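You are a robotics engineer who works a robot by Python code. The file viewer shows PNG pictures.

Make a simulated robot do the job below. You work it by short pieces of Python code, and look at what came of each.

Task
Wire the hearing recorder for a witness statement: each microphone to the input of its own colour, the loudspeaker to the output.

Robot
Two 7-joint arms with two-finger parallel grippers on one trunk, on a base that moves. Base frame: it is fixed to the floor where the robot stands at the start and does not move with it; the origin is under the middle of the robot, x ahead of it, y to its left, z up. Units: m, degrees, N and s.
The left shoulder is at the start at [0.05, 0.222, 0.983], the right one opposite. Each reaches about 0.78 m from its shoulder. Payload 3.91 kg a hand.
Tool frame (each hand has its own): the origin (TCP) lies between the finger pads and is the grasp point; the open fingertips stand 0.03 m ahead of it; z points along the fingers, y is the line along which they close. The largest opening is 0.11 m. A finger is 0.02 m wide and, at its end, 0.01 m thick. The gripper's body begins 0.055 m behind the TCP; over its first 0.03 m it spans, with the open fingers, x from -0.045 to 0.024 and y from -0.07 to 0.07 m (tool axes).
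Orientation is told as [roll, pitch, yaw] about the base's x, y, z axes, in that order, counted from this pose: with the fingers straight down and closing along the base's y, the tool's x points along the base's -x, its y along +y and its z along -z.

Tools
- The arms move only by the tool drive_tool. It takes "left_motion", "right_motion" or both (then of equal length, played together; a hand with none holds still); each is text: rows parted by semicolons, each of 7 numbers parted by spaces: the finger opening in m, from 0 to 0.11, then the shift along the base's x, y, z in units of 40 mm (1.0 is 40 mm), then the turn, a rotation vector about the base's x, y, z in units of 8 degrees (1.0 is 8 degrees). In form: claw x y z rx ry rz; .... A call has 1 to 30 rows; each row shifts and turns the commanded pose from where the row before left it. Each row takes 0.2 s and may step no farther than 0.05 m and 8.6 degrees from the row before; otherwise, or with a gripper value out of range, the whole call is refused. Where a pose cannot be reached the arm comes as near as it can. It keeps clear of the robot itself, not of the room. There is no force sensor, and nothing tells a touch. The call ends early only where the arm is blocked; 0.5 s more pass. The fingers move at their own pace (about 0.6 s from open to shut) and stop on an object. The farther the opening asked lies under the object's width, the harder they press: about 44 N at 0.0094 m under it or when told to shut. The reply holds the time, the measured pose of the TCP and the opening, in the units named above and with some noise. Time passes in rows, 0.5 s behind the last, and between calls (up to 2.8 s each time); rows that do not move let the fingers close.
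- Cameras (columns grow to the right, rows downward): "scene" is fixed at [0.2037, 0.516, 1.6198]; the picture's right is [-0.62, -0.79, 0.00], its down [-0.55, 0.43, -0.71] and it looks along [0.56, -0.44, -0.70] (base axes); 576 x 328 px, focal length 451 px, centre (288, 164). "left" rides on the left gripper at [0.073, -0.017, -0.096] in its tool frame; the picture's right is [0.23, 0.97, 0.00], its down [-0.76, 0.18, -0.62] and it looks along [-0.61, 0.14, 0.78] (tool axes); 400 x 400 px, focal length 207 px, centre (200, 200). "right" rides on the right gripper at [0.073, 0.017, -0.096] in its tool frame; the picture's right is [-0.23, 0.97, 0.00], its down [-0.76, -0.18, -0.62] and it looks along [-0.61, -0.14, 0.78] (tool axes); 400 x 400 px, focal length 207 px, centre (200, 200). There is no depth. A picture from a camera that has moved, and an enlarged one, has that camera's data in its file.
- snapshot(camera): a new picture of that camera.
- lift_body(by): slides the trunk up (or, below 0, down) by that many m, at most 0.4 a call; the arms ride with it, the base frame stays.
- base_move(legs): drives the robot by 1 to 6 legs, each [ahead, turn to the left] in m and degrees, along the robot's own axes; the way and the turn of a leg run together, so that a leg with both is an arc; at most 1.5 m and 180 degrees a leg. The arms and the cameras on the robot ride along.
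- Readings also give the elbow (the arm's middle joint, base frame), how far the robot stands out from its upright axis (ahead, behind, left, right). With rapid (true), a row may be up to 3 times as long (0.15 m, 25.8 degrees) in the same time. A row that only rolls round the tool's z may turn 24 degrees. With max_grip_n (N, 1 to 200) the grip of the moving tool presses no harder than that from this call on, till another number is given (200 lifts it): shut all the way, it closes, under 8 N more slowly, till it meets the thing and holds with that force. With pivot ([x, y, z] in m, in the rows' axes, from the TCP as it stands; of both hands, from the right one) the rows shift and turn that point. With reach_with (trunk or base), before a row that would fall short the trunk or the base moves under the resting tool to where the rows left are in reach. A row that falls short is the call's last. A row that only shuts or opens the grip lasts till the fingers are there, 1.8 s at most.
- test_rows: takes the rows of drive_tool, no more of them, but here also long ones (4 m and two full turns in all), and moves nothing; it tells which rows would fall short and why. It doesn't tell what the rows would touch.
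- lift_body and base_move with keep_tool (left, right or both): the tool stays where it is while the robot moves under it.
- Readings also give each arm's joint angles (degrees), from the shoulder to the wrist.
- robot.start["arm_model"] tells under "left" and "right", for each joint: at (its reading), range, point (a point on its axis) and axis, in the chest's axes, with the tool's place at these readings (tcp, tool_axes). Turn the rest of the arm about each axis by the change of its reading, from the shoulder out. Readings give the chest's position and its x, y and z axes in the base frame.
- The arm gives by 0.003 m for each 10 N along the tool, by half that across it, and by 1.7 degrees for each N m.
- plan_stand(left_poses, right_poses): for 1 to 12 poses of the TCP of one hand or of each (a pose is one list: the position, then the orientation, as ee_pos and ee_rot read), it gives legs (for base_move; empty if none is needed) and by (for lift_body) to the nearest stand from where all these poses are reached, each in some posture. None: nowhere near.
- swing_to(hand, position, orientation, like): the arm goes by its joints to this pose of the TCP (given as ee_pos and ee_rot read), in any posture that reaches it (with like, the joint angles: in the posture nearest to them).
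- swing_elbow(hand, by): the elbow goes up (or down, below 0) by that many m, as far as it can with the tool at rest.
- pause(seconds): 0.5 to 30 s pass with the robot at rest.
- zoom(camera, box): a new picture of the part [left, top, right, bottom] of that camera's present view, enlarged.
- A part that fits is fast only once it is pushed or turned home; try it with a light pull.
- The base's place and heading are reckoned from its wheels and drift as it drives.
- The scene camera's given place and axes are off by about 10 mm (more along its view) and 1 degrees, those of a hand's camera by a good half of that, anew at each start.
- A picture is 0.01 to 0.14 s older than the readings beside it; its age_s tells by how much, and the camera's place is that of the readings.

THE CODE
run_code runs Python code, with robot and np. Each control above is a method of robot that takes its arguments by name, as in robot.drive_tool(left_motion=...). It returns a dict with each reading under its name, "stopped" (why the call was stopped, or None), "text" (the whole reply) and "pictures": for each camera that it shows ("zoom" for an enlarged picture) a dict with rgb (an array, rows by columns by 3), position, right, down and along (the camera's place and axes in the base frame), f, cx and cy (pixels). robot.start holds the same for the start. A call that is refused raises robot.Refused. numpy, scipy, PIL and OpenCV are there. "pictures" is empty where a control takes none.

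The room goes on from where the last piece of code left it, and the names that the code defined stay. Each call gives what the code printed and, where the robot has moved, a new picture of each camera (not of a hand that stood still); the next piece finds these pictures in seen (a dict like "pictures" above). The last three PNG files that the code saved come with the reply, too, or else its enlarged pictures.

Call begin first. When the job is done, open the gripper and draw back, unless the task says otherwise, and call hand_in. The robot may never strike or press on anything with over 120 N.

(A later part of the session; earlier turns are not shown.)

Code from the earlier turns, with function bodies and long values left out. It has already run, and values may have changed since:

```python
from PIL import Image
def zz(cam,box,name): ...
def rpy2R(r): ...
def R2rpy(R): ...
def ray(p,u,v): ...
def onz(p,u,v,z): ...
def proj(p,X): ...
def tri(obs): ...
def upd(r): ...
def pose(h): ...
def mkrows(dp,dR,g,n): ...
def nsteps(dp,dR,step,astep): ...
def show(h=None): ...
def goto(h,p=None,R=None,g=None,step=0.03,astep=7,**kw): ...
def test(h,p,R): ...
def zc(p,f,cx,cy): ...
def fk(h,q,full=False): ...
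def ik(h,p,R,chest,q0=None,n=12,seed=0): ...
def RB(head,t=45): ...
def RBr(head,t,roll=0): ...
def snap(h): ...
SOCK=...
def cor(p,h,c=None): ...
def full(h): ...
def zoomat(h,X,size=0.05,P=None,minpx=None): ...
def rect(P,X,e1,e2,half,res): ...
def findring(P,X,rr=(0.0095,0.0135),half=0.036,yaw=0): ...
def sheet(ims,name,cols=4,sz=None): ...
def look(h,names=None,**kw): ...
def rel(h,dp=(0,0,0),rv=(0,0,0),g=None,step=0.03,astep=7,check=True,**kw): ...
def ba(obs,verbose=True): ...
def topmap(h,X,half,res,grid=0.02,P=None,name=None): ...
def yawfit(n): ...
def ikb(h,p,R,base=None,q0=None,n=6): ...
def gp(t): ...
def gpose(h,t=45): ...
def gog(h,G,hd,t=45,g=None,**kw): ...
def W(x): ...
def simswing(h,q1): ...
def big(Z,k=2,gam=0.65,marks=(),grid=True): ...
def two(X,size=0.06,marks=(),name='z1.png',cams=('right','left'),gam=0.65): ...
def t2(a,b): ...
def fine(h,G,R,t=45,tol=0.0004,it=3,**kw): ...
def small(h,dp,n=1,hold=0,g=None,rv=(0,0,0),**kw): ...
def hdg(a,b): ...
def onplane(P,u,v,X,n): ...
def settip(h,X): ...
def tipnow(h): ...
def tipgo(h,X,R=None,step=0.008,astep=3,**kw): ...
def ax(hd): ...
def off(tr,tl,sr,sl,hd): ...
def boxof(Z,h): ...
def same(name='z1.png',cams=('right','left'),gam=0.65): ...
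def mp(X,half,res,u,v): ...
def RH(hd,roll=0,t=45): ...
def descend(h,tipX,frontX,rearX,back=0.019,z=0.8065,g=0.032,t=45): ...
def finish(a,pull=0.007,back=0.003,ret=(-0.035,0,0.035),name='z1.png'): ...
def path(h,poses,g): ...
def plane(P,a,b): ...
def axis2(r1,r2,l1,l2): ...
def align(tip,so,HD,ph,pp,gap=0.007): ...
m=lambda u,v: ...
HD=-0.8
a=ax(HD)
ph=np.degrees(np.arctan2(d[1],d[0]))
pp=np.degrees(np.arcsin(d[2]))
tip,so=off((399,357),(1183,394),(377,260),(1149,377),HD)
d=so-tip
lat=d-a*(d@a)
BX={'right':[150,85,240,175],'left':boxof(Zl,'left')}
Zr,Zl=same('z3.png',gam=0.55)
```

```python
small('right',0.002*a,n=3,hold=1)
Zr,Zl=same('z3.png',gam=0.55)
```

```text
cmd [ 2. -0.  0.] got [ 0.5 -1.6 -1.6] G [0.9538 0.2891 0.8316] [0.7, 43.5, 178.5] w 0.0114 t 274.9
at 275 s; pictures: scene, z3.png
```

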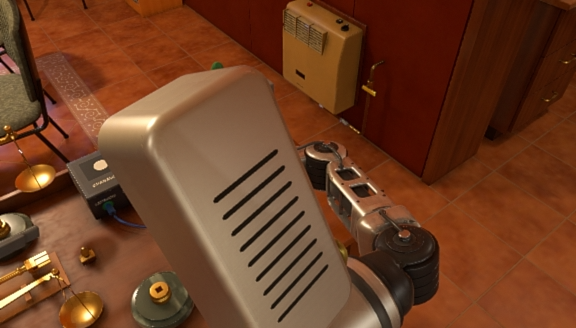

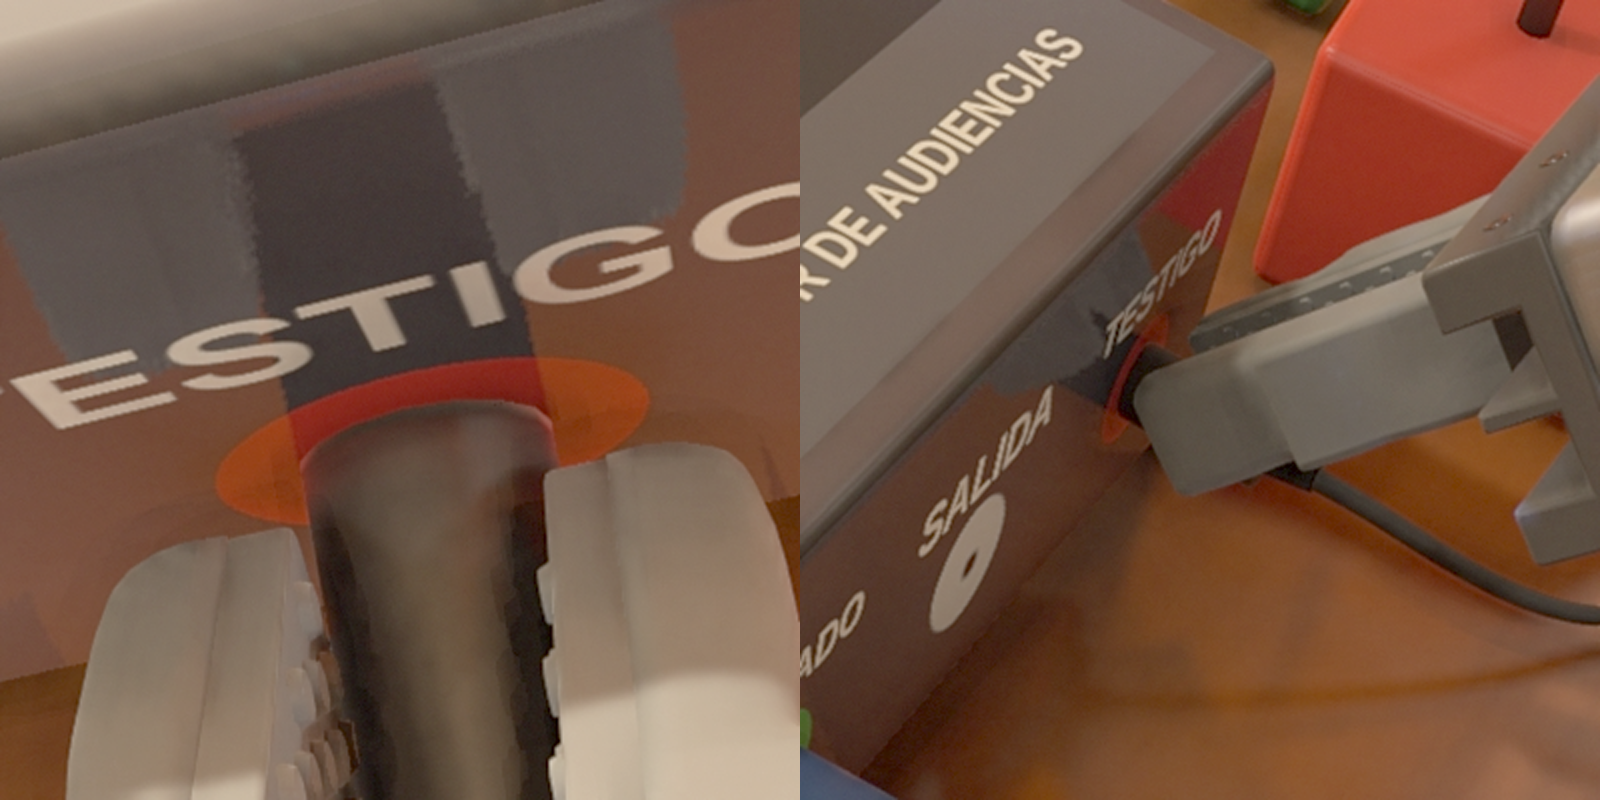

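```python
finish(a,pull=0.009,back=0.002,ret=(-0.035,0,0.04))
Zr,Zl=two(so-[0.02,0,0],size=0.1,name='z2.png',gam=0.55)
gog('right',[0.81,0.27,0.92],0)
gog('right',[0.79,0.10,0.95],0,t=38)
goto('right',[0.80,0.05,1.0],RB(0,35),g=0.1);show('right')
upd(robot.pause(seconds=0.5))
topmap('right',[0.86,0.08,0.805],0.16,0.0004,0.02,name='z3.png',P=full('right'));
```

```text
cmd [-9.   0.1 -0. ] got [ 0.3  0.5 -0.7] G [0.9541 0.2897 0.8309] [0.2, 44.4, 178.2] w 0.0113 t 276.3
cmd [ 2. -0.  0.] got [-0.  -0.2 -0. ] G [0.9541 0.2895 0.8308] [0.4, 44.3, 178.3] w 0.0113 t 277.0
cmd [0 0 0] got [ 0.1 -0.9  0.7] G [0.9542 0.2886 0.8315] [0.4, 44.3, 178.3] w 0.0317 t 277.8
cmd [-35.   0.  40.] got [-34.7   0.9  40.9] G [0.9195 0.2895 0.8724] [0.2, 44.3, 178.2] w 0.0317 t 279.0
right [0.7972, 0.049, 0.9996] [0.1, 34.8, 179.7] w 0.0998 q [82.0, 72.7, -61.8, 117.8, -106.9, 84.2, 43.5] elb [0.4893, -0.1331, 1.0584]
at 284 s; pictures: scene, right, z1.png, z2.png, z3.png
```

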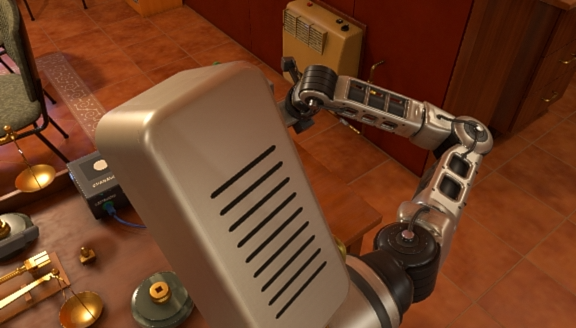

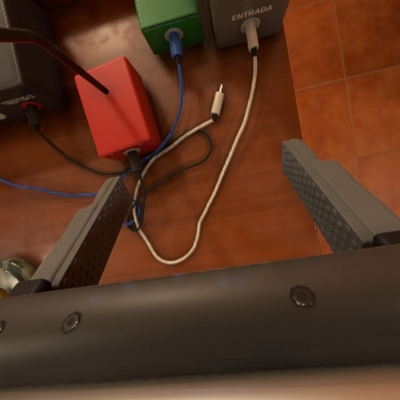

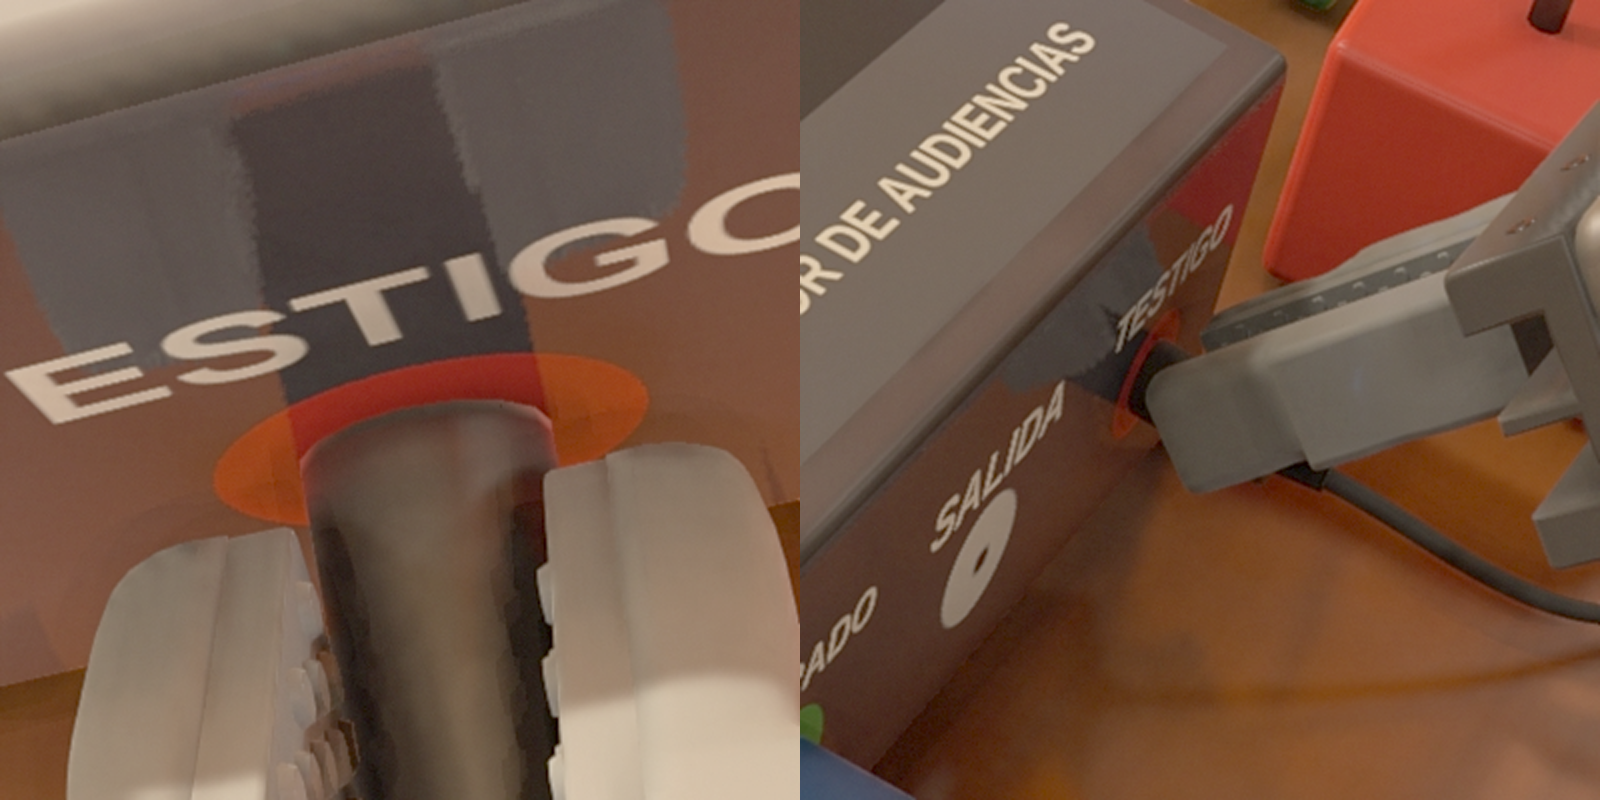

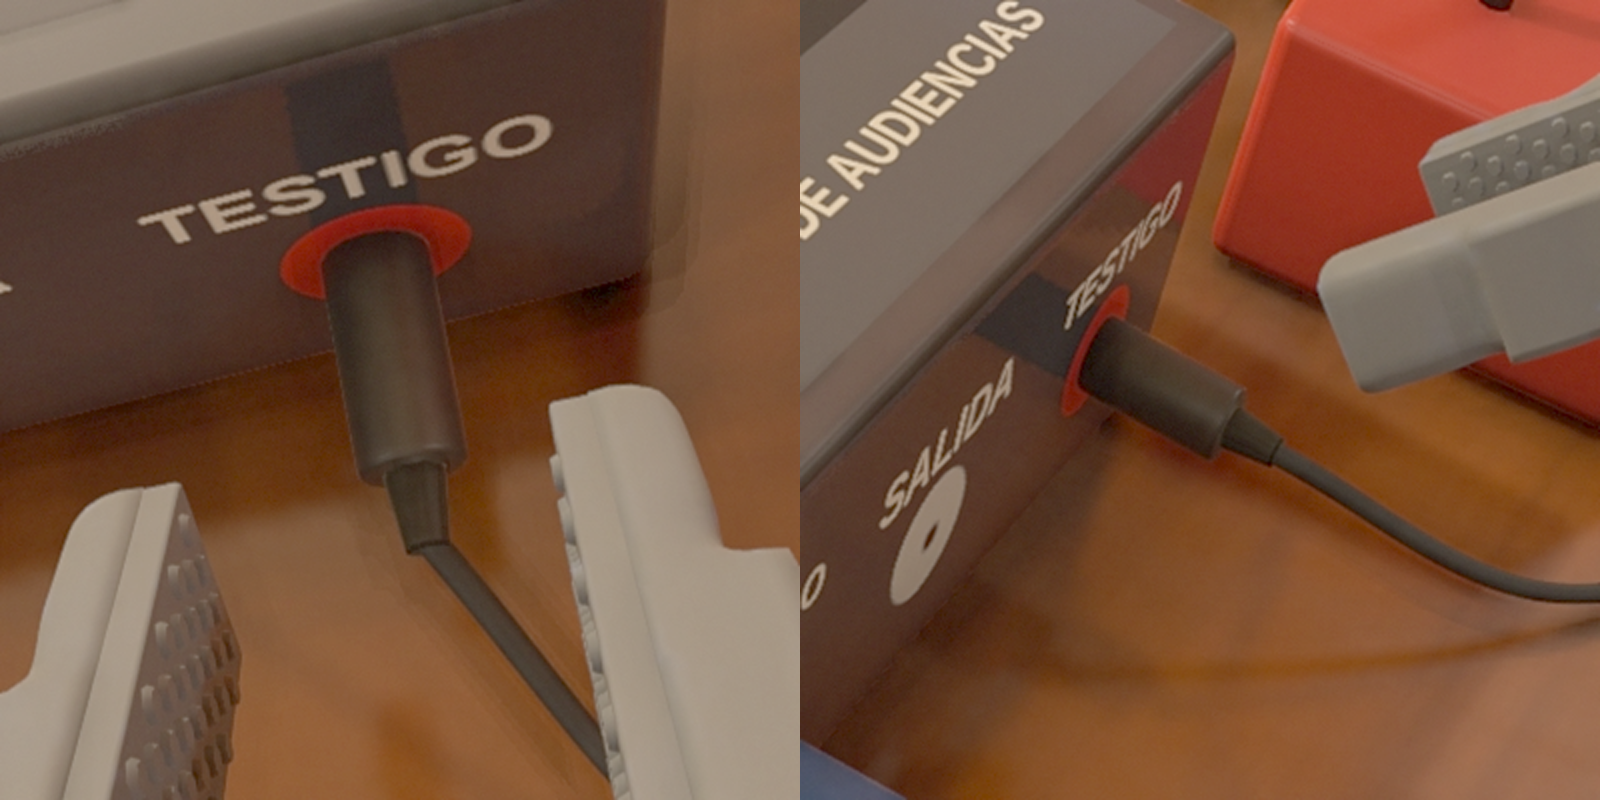

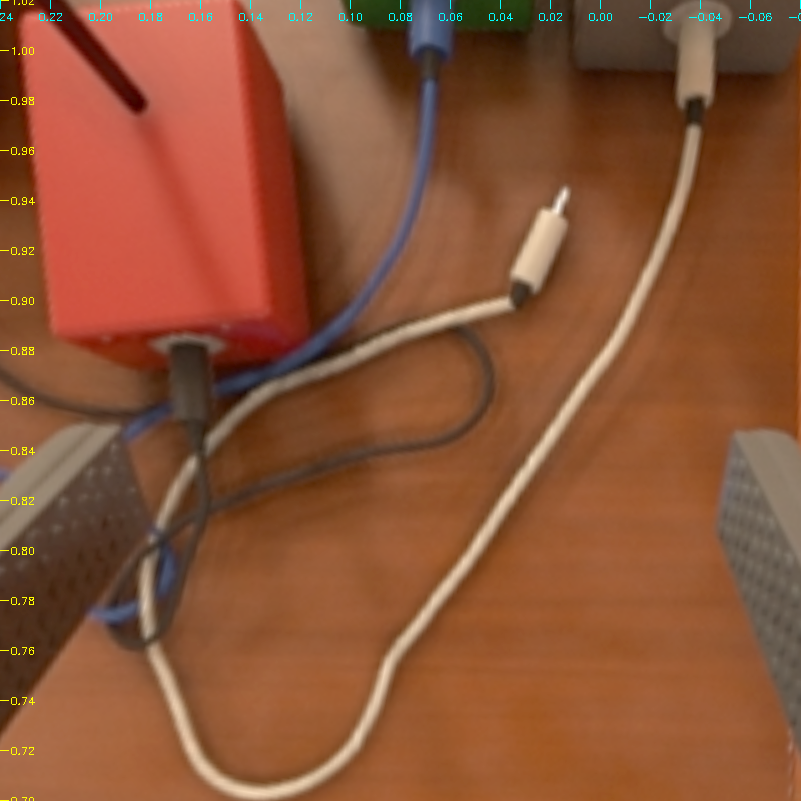

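```python
gog('right',[0.87,0.025,0.92],-5,g=0.034)
gog('right',[0.912,0.026,0.862],-8);show('right')
upd(robot.pause(seconds=0.5))
Xm=[0.925,0.025,0.806];topmap('right',Xm,0.06,0.00015,0.01,name='z1.png');
Z=zoomat('left',[0.82,0.17,0.81],0.25);Image.fromarray(big(Z)).save('z2.png')
```

```text
right [0.898, 0.0266, 0.8853] [0.0, 44.9, 172.3] w 0.0335 q [70.0, 64.3, -72.4, 102.1, -133.2, 60.8, 53.5] elb [0.5221, -0.1121, 1.013]
at 286 s; pictures: scene, right, z1.png, z2.png
```

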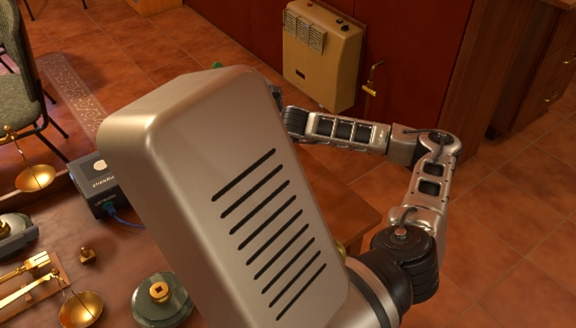

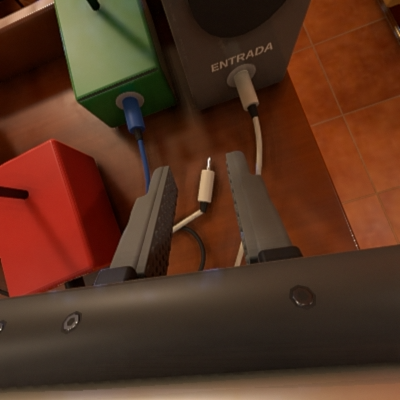

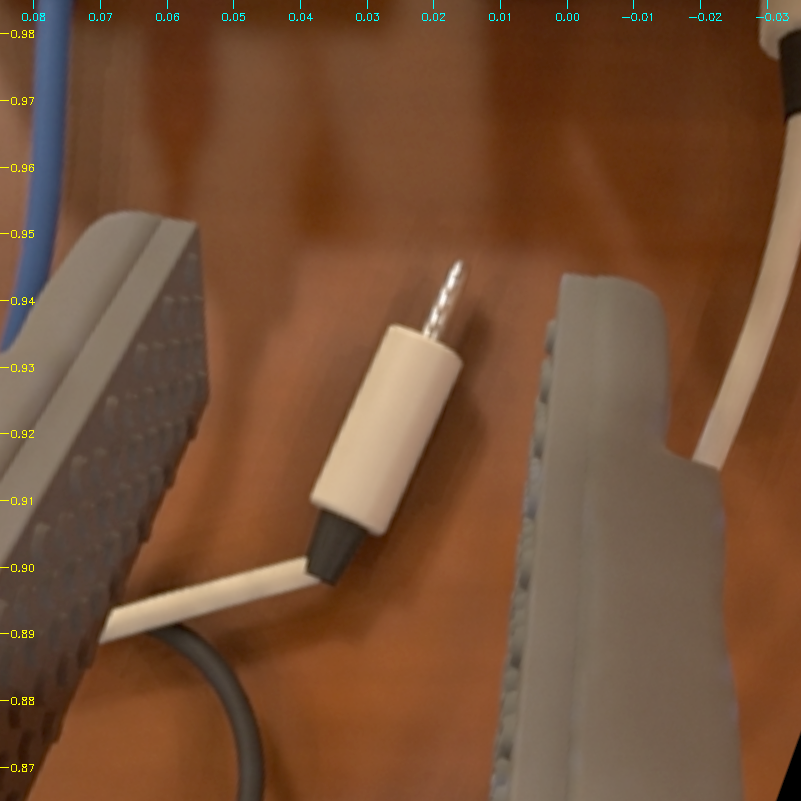

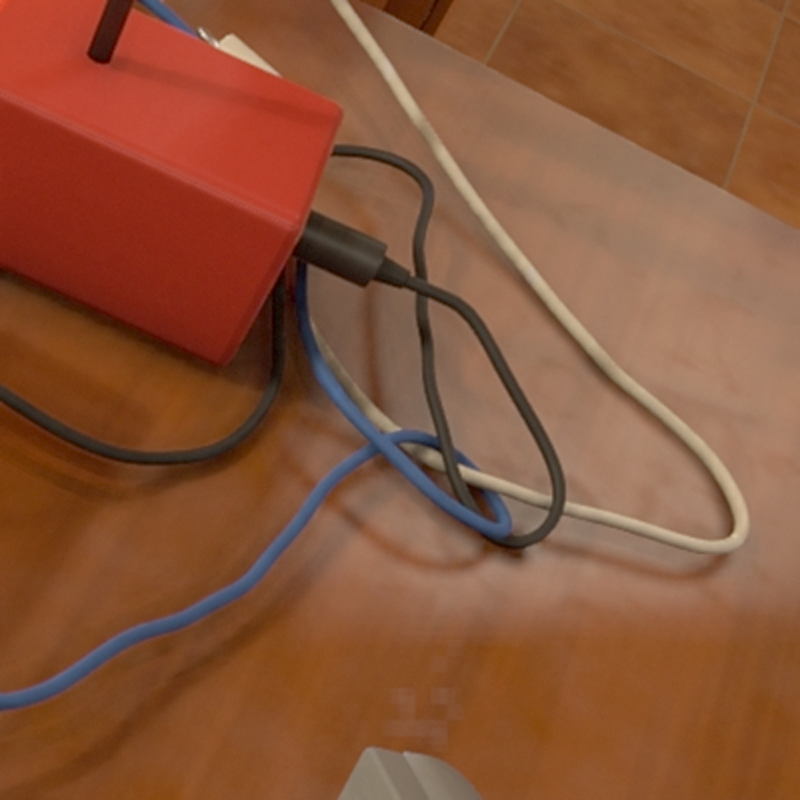

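```python
m=lambda u,v:mp(Xm,0.06,0.00015,u,v)
f=m(425,343);G=f-0.0195*ax(-24);G[2]=0.8062;print(G)
gog('right',G+[0,0,0.02],-11,g=0.03,step=0.012)
gog('right',G,-11,step=0.005);print(gpose('right')[0])
Za_=big(cor(robot.zoom(camera='right',box=[150,110,250,210])['pictures']['zoom'],'right'))
small('right',[0,0,0],g=0.0,hold=2)
Zb_=big(cor(robot.zoom(camera='right',box=[150,110,250,210])['pictures']['zoom'],'right'))
sheet([Za_,Zb_],'z1.png')
```

```text
[0.9157 0.0292 0.8062]
[0.9164 0.028  0.8063]
cmd [0 0 0] got [0.  0.1 0. ] G [0.9164 0.0281 0.8063] [0.0, 44.9, 169.1] w 0.0097 t 289.8
at 290 s; pictures: scene, right, z1.png
```

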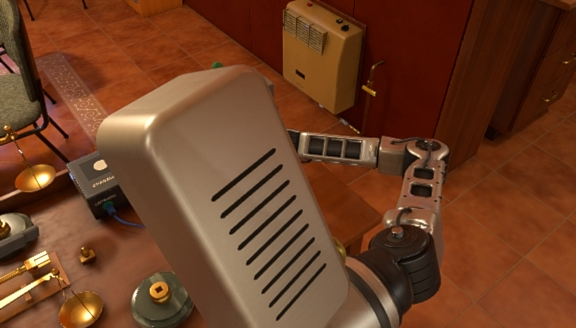

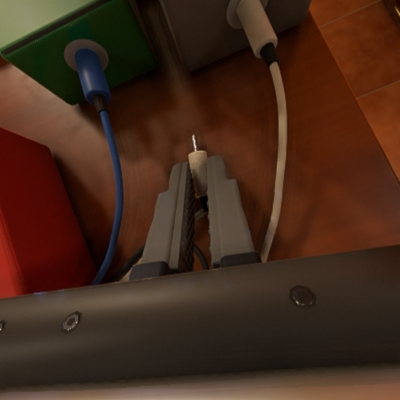

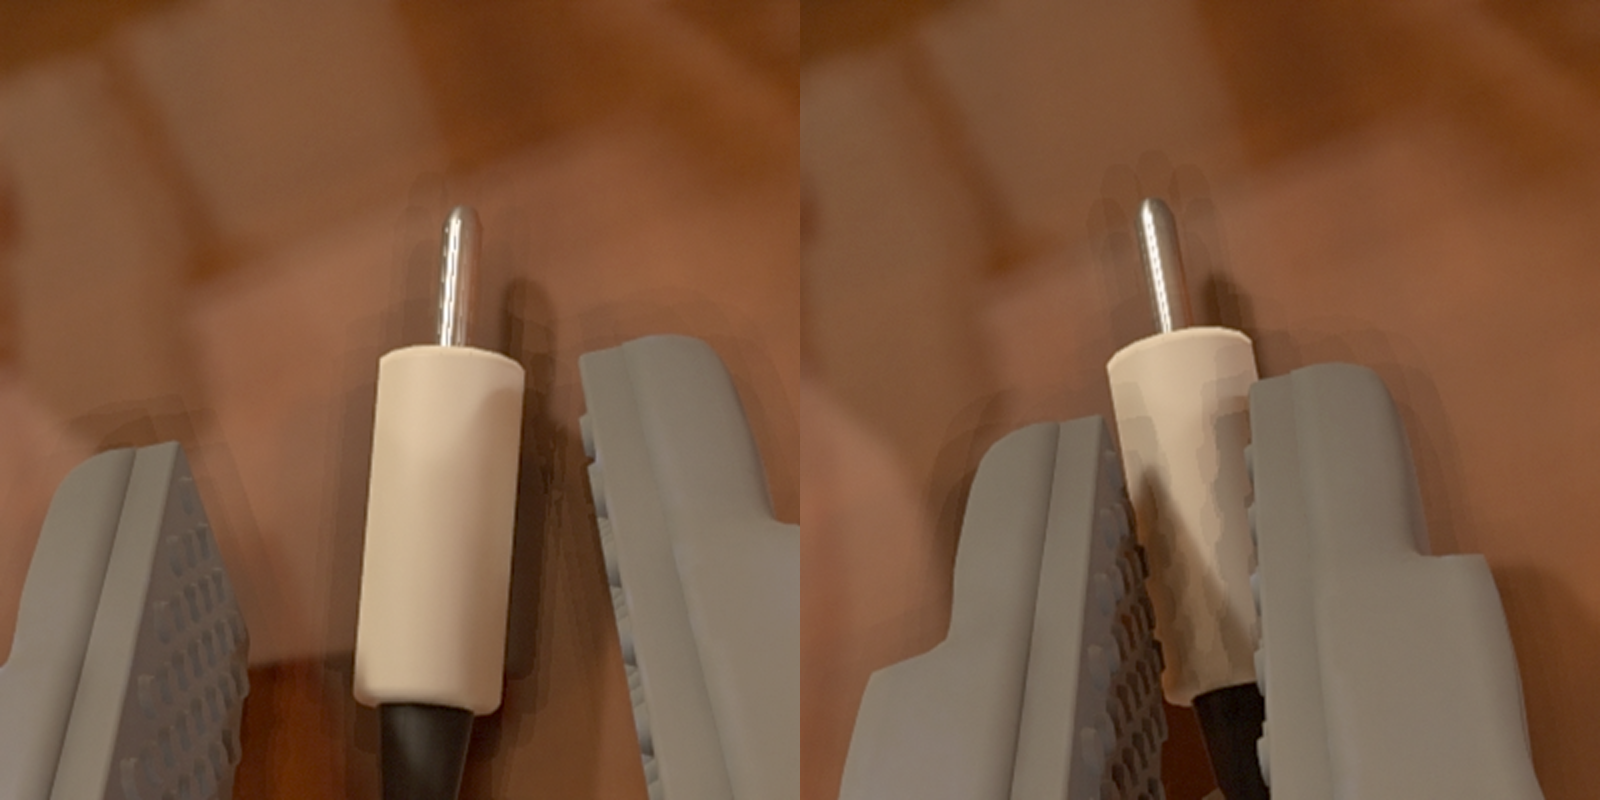

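```python
def cl(name=None):
    Z=zoomat('left',[0.83,0.15,0.82],0.33);im=big(Z)
    if name:Image.fromarray(im).save(name)
    return im
small('right',[-0.01,0,0.04],n=4)
gog('right',[0.885,-0.025,0.852],-11,step=0.008);i1=cl()
gog('right',[0.875,-0.065,0.855],-11,step=0.008);i2=cl();show('right')
sheet([i1,i2],'z1.png')
```

```text
cmd [-10.   0.  40.] got [-12.    0.7  40.4] G [0.9044 0.0288 0.8467] [0.0, 44.9, 169.1] w 0.0097 t 291.0
right [0.8605, -0.0624, 0.8767] [0.0, 44.8, 169.0] w 0.0097 q [64.0, 77.7, -69.4, 102.9, -127.8, 51.9, 47.7] elb [0.4585, -0.1372, 1.0292]
at 295 s; pictures: scene, right, z1.png
```

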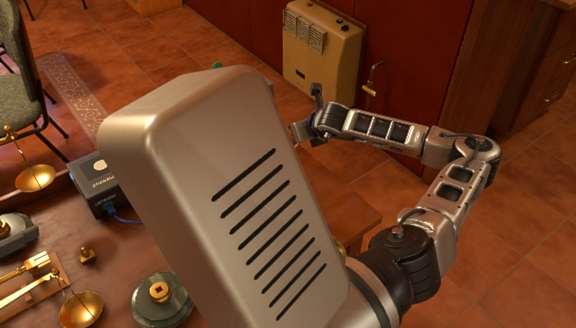

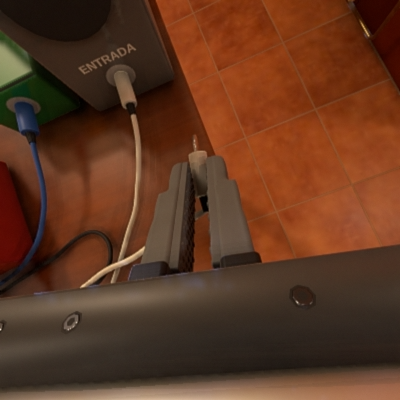

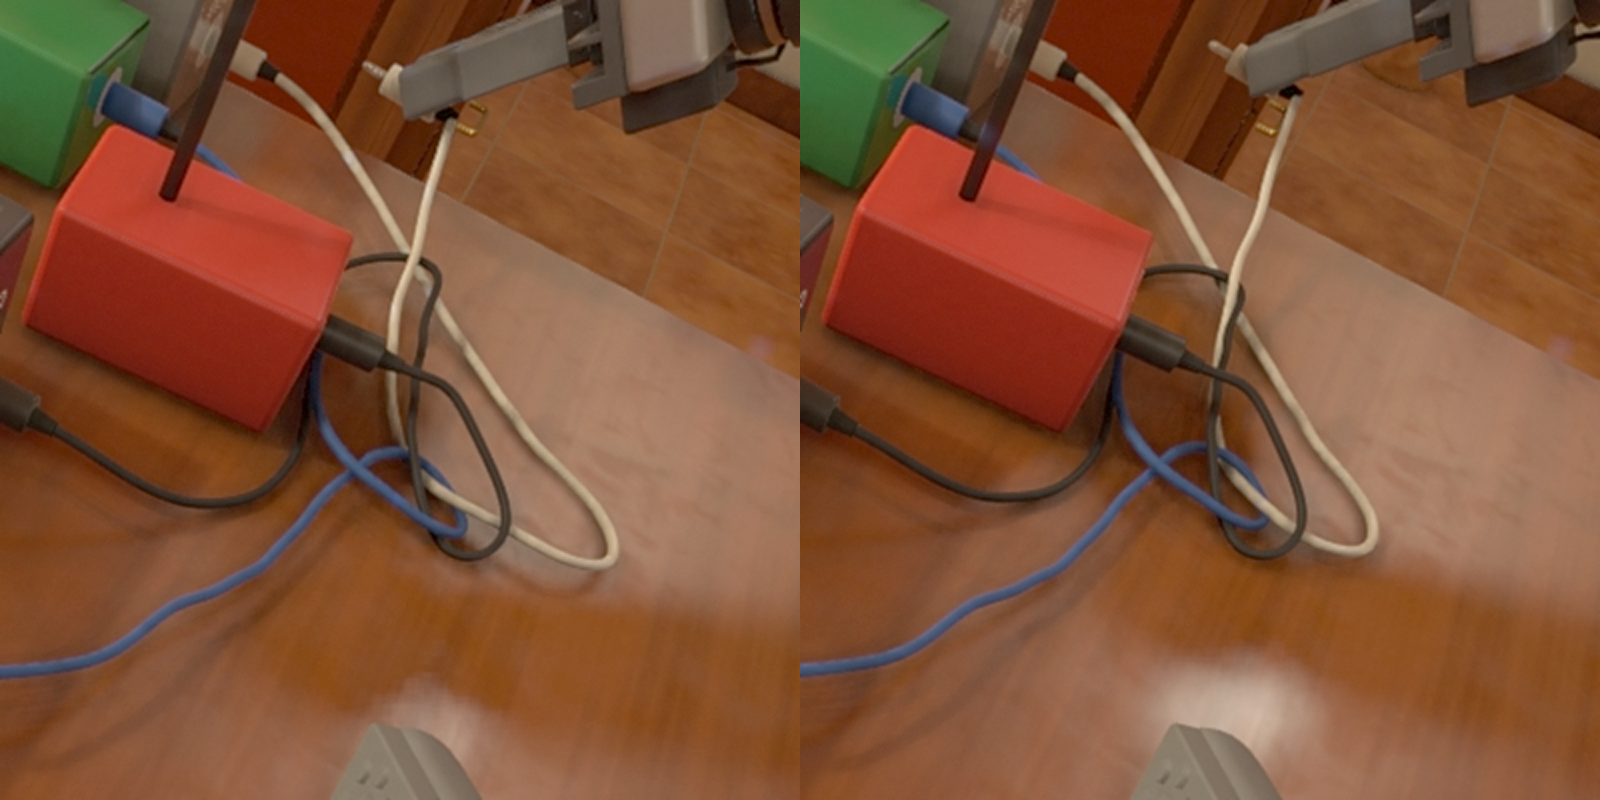

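```python
gog('right',[0.872,-0.085,0.858],-8,step=0.008)
gog('right',[0.835,-0.04,0.92],0,step=0.015)
gog('right',[0.80,0.06,0.97],8,step=0.015);i1=cl();show('right')
gog('right',[0.79,0.17,0.975],15,step=0.015);i2=cl();show('right')
gog('right',[0.805,0.27,0.94],20,step=0.012);i3=cl();show('right')
sheet([i1,i2,i3],'z1.png',sz=560)
```

```text
right [0.7859, 0.058, 0.9943] [0.3, 44.9, -171.8] w 0.0097 q [73.1, 81.7, -58.0, 126.5, -110.4, 67.8, 39.4] elb [0.4433, -0.1433, 1.0584]
right [0.7754, 0.1683, 0.9964] [0.2, 45.2, -165.0] w 0.0097 q [77.8, 65.0, -61.1, 132.3, -117.0, 77.9, 51.2] elb [0.5241, -0.1131, 1.0462]
right [0.7929, 0.2639, 0.9623] [-0.2, 44.9, -159.9] w 0.0097 q [76.6, 46.2, -68.7, 127.2, -128.5, 80.2, 57.6] elb [0.597, -0.0565, 1.0251]
at 304 s; pictures: scene, right, z1.png
```

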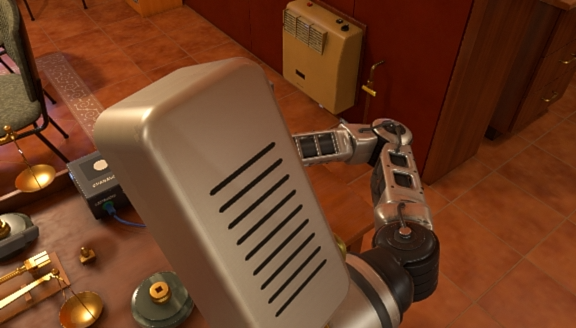

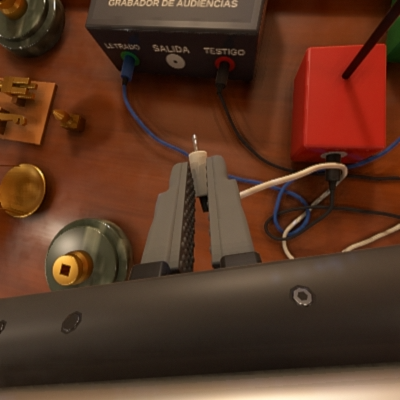

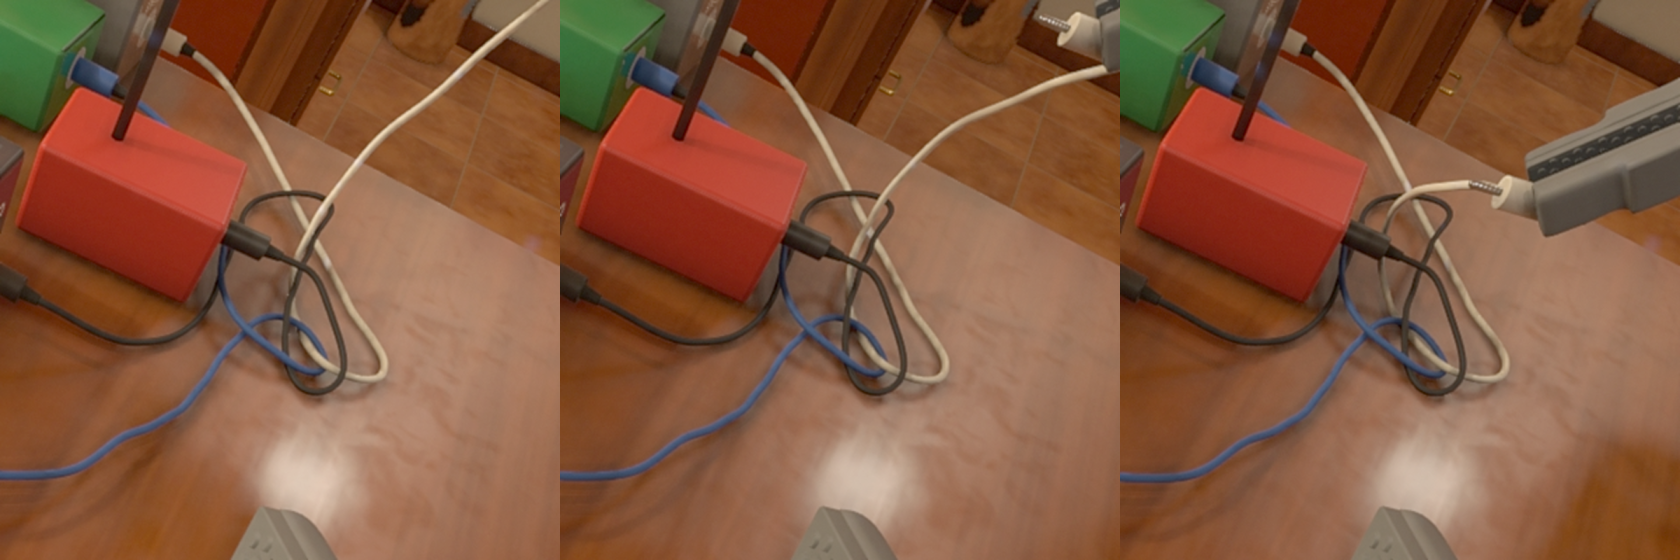

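```python
gog('right',[0.85,0.33,0.895],15,step=0.01);i1=cl()
HD=-0.8;a=ax(HD)
gog('right',[0.912,0.353,0.848],HD,step=0.008,astep=3);i2=cl();show('right')
sheet([i1,i2],'z1.png')
upd(robot.pause(seconds=0.5))
Zr,Zl=two(SOCK['salida']-[0.022,0,-0.005],size=0.08,name='z2.png',gam=0.55)
```

```text
right [0.8978, 0.3529, 0.8726] [0.3, 44.9, 179.6] w 0.0097 q [71.6, 15.7, -78.1, 90.8, -150.7, 83.2, 73.1] elb [0.6608, 0.088, 0.9809]
at 309 s; pictures: scene, right, z1.png, z2.png
```

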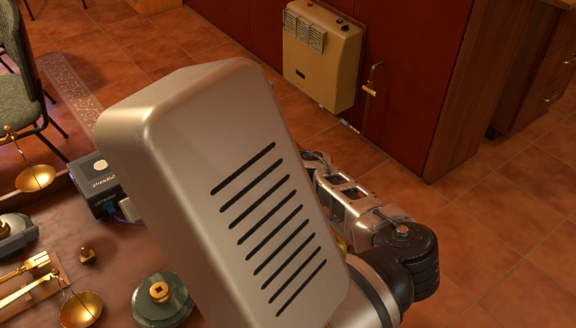

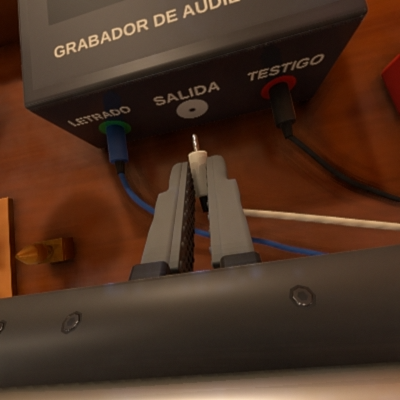

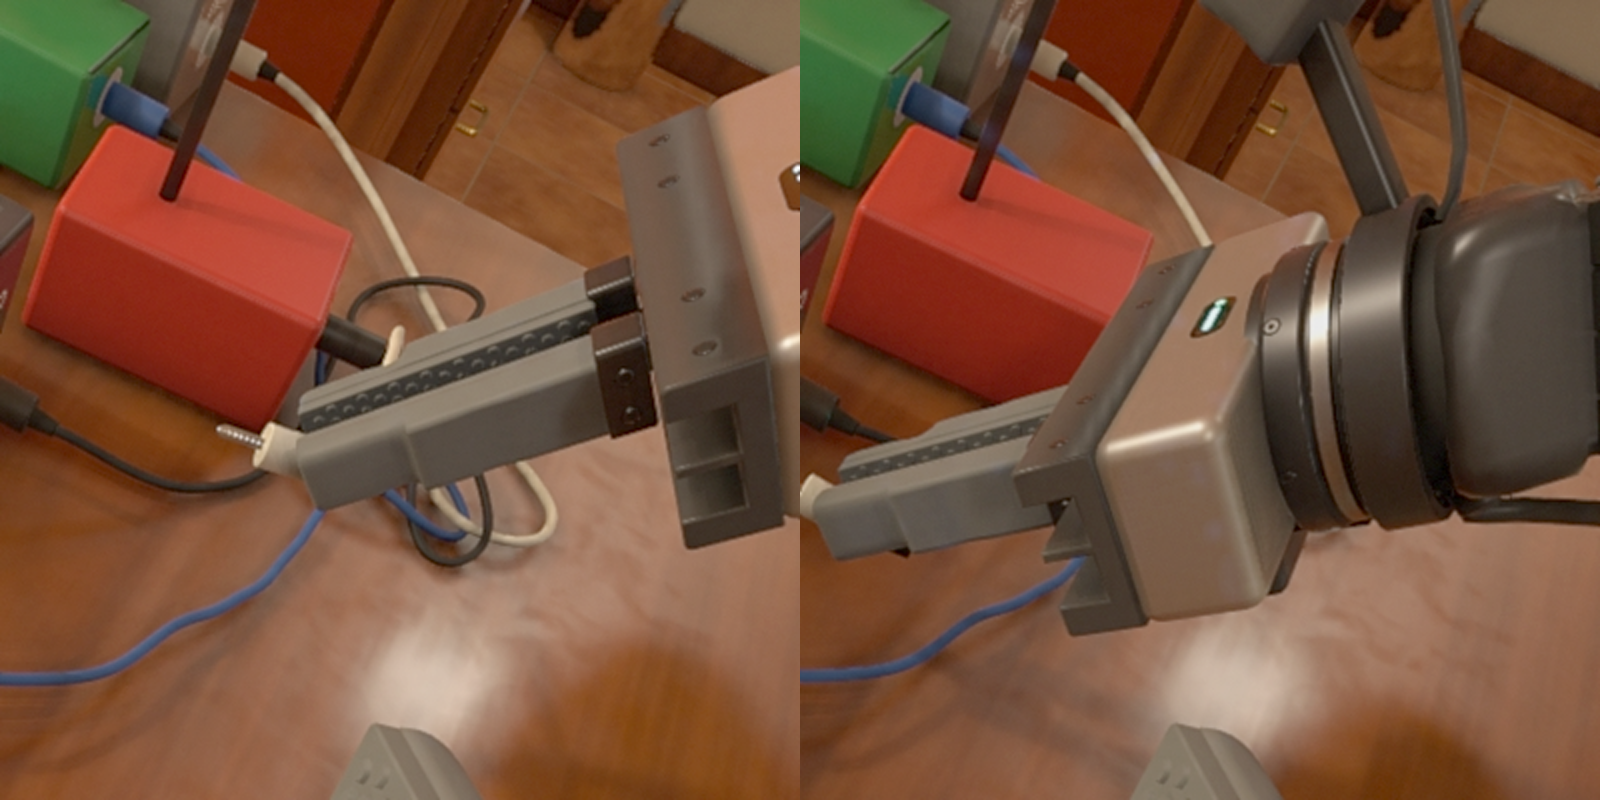

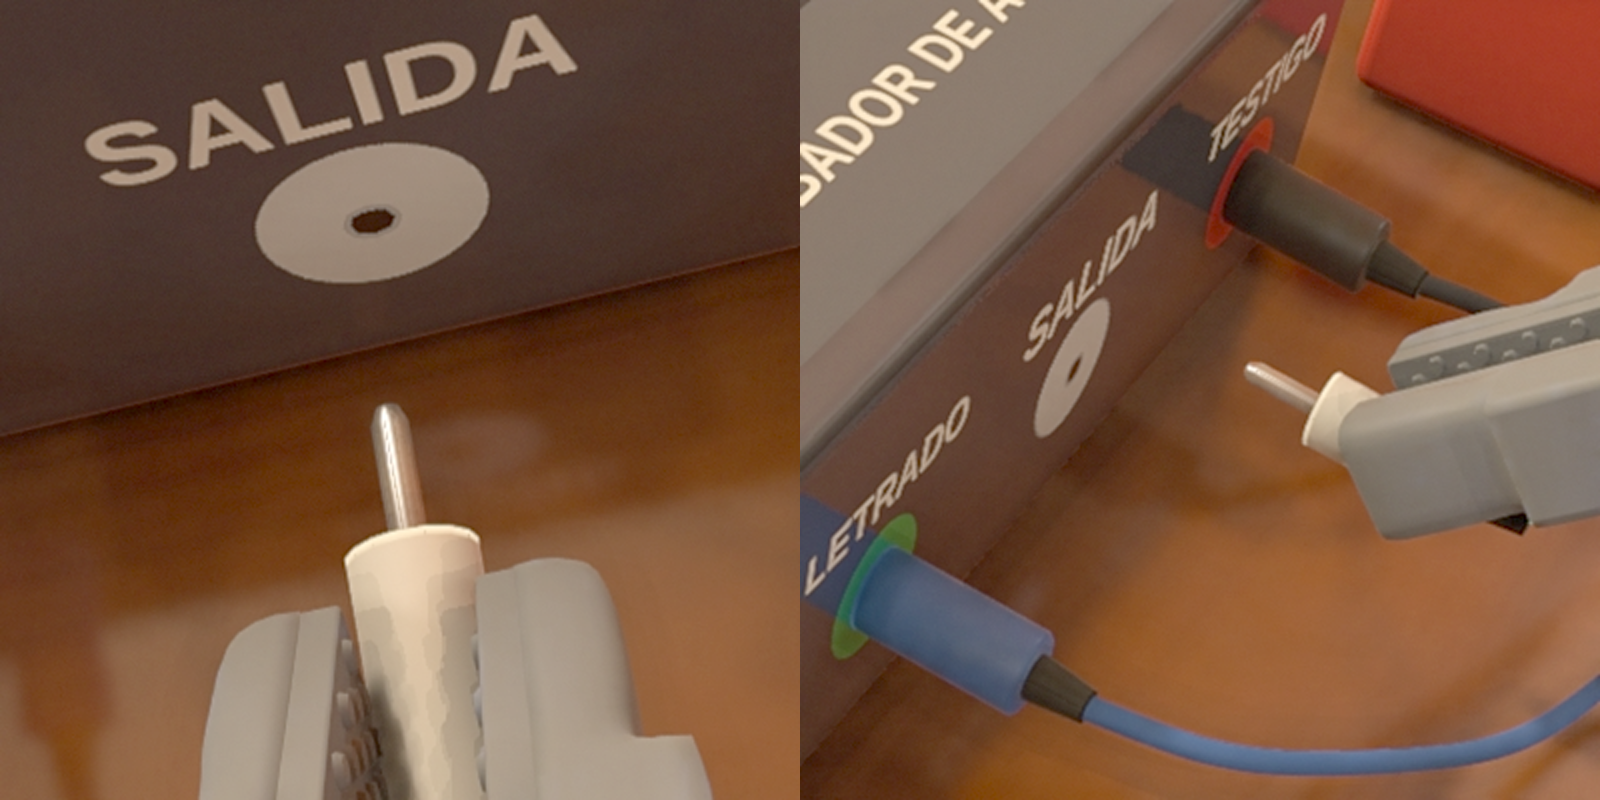

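```python
tip,so=off((389,422),(1255,372),(373,220),(1075,369),HD)
d=axis2((389,422),(413,552),(1255,372),(1322,409))
ph=np.degrees(np.arctan2(d[1],d[0]));pp=np.degrees(np.arcsin(d[2]))
a_=onz(Zr,0,437/2,0.80);b_=onz(Zr,799/2,246/2,0.80);print(hdg(a_,b_)-90)
align(tip,so,HD,ph,pp*0.7,gap=0.0055)
Zr,Zl=two(so-0.007*a,size=0.04,gam=0.55)
cl('z2.png');
```

```text
tip [0.9441 0.353  0.8479] [array([-0.3, -2.1]), array([0.8, 0.9])] sock [0.9741 0.3527 0.8308] [array([-0.1, -0.7]), array([0.2, 0.4])]
ahead 30.01 left 0.14 up -17.07 mm
axis heading 0.1 pitch 0.8
-0.38596497716918066
tip [0.9674 0.353  0.8298] [0.0, 44.4, 178.3] w 0.0097
cmd [0 0 0] got [-0.4  0.   0.2] G [0.9346 0.3532 0.8323] [-0.1, 44.4, 178.3] w 0.0097 t 311.0
at 311 s; pictures: scene, right, z1.png, z2.png
```

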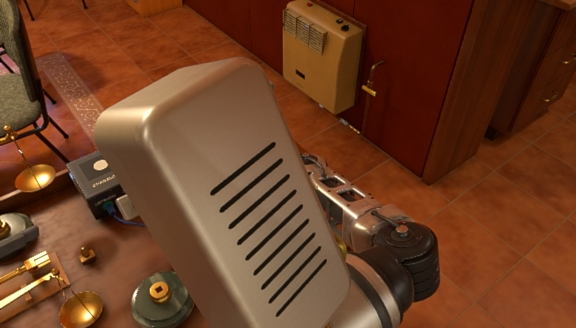

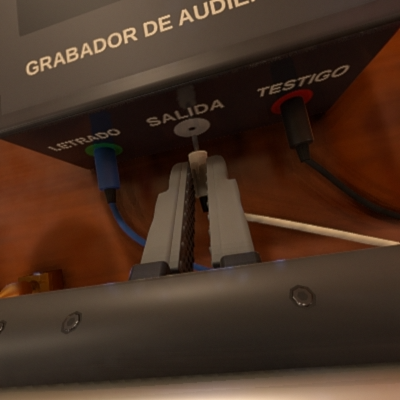

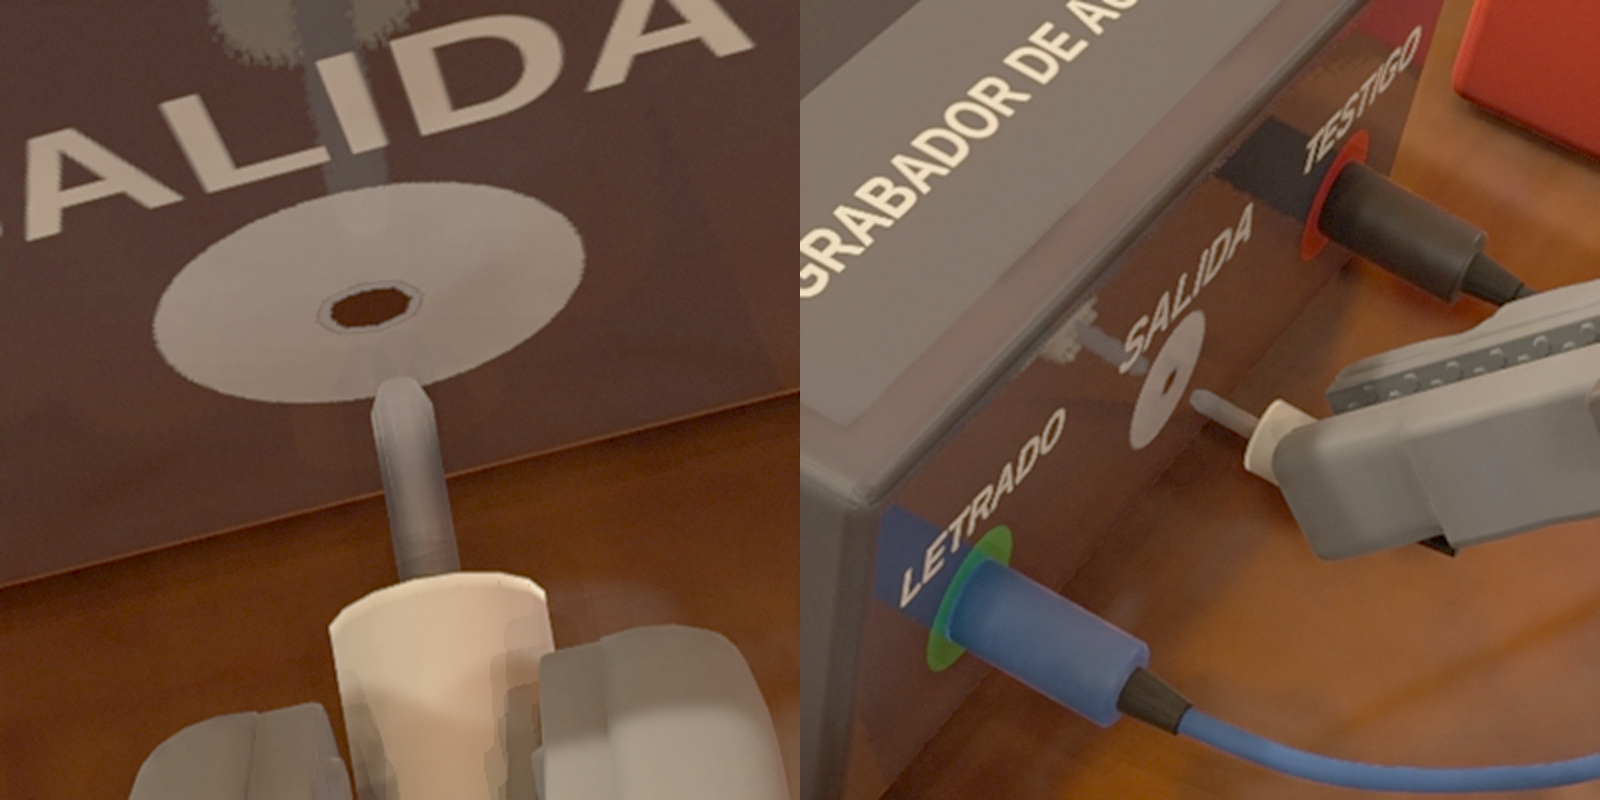

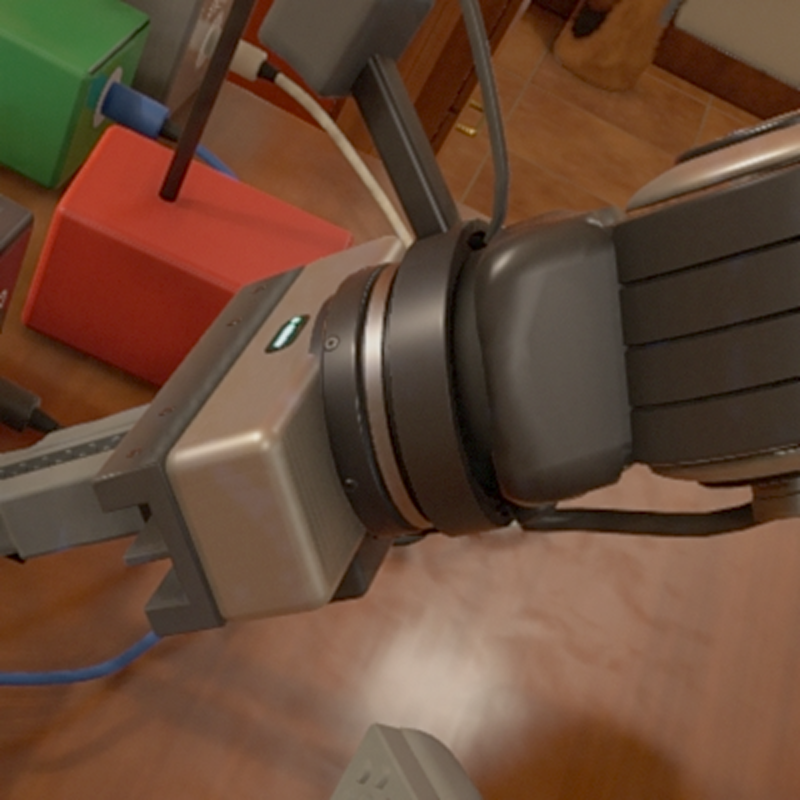

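```python
tip,so=off((402,407),(1201,400),(370,307),(1169,380),HD)
d=so-tip;lat=d-a*(d@a)
small('right',lat+0.003*a,n=3,hold=1)
BX={'right':boxof(Zr,'right'),'left':boxof(Zl,'left')}
Zr,Zl=same('z1.png',gam=0.55)
```

```text
tip [0.9676 0.353  0.8304] [array([-0.9, -5. ]), array([1.1, 1.3])] sock [0.9736 0.3535 0.8313] [array([-1.1, -6.1]), array([1.3, 1.6])]
ahead 6.01 left 0.65 up 0.90 mm
cmd [3.  0.6 0.9] got [4.  0.9 0.9] G [0.9386 0.3541 0.8331] [-0.1, 44.3, 178.2] w 0.0097 t 312.1
at 312 s; pictures: scene, right, z1.png
```

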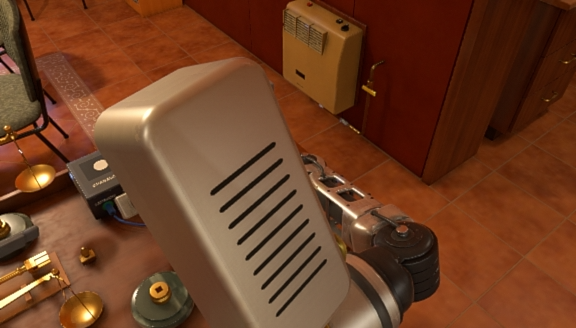

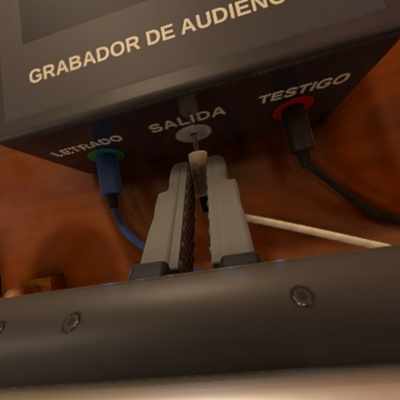

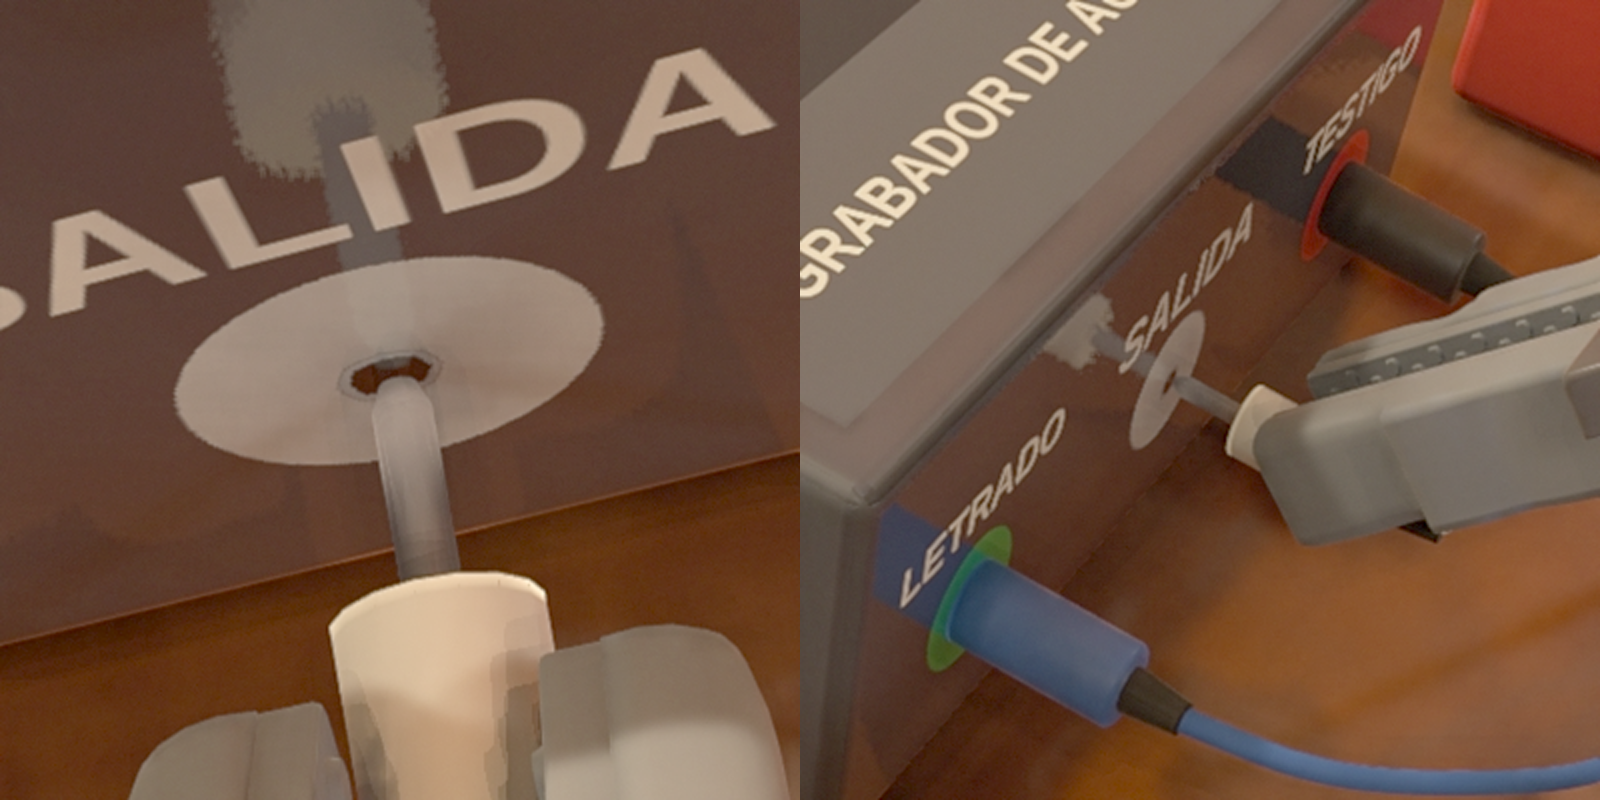

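```python
tip,so=off((402,407),(1184,389),(390,376),(1169,380),HD)
d=so-tip;lat=d-a*(d@a)
small('right',lat*0.8,n=1,hold=1)
small('right',0.006*a,n=4,hold=1)
Zr,Zl=same('z1.png',gam=0.55)
```

```text
tip [0.9703 0.354  0.8314] [array([-1.6, -8.2]), array([1.9, 2.1])] sock [0.9727 0.3543 0.8316] [array([ -2.4, -12.5]), array([2.8, 3.2])]
ahead 2.41 left 0.33 up 0.19 mm
cmd [0.  0.3 0.2] got [-0.1  0.  -0.1] G [0.9385 0.3541 0.8331] [-0.1, 44.4, 178.3] w 0.0097 t 312.6
cmd [ 6.  -0.1  0. ] got [ 5.5 -0.5  0.2] G [0.944  0.3536 0.8332] [-0.1, 44.3, 178.2] w 0.0097 t 313.7
at 314 s; pictures: scene, right, z1.png
```

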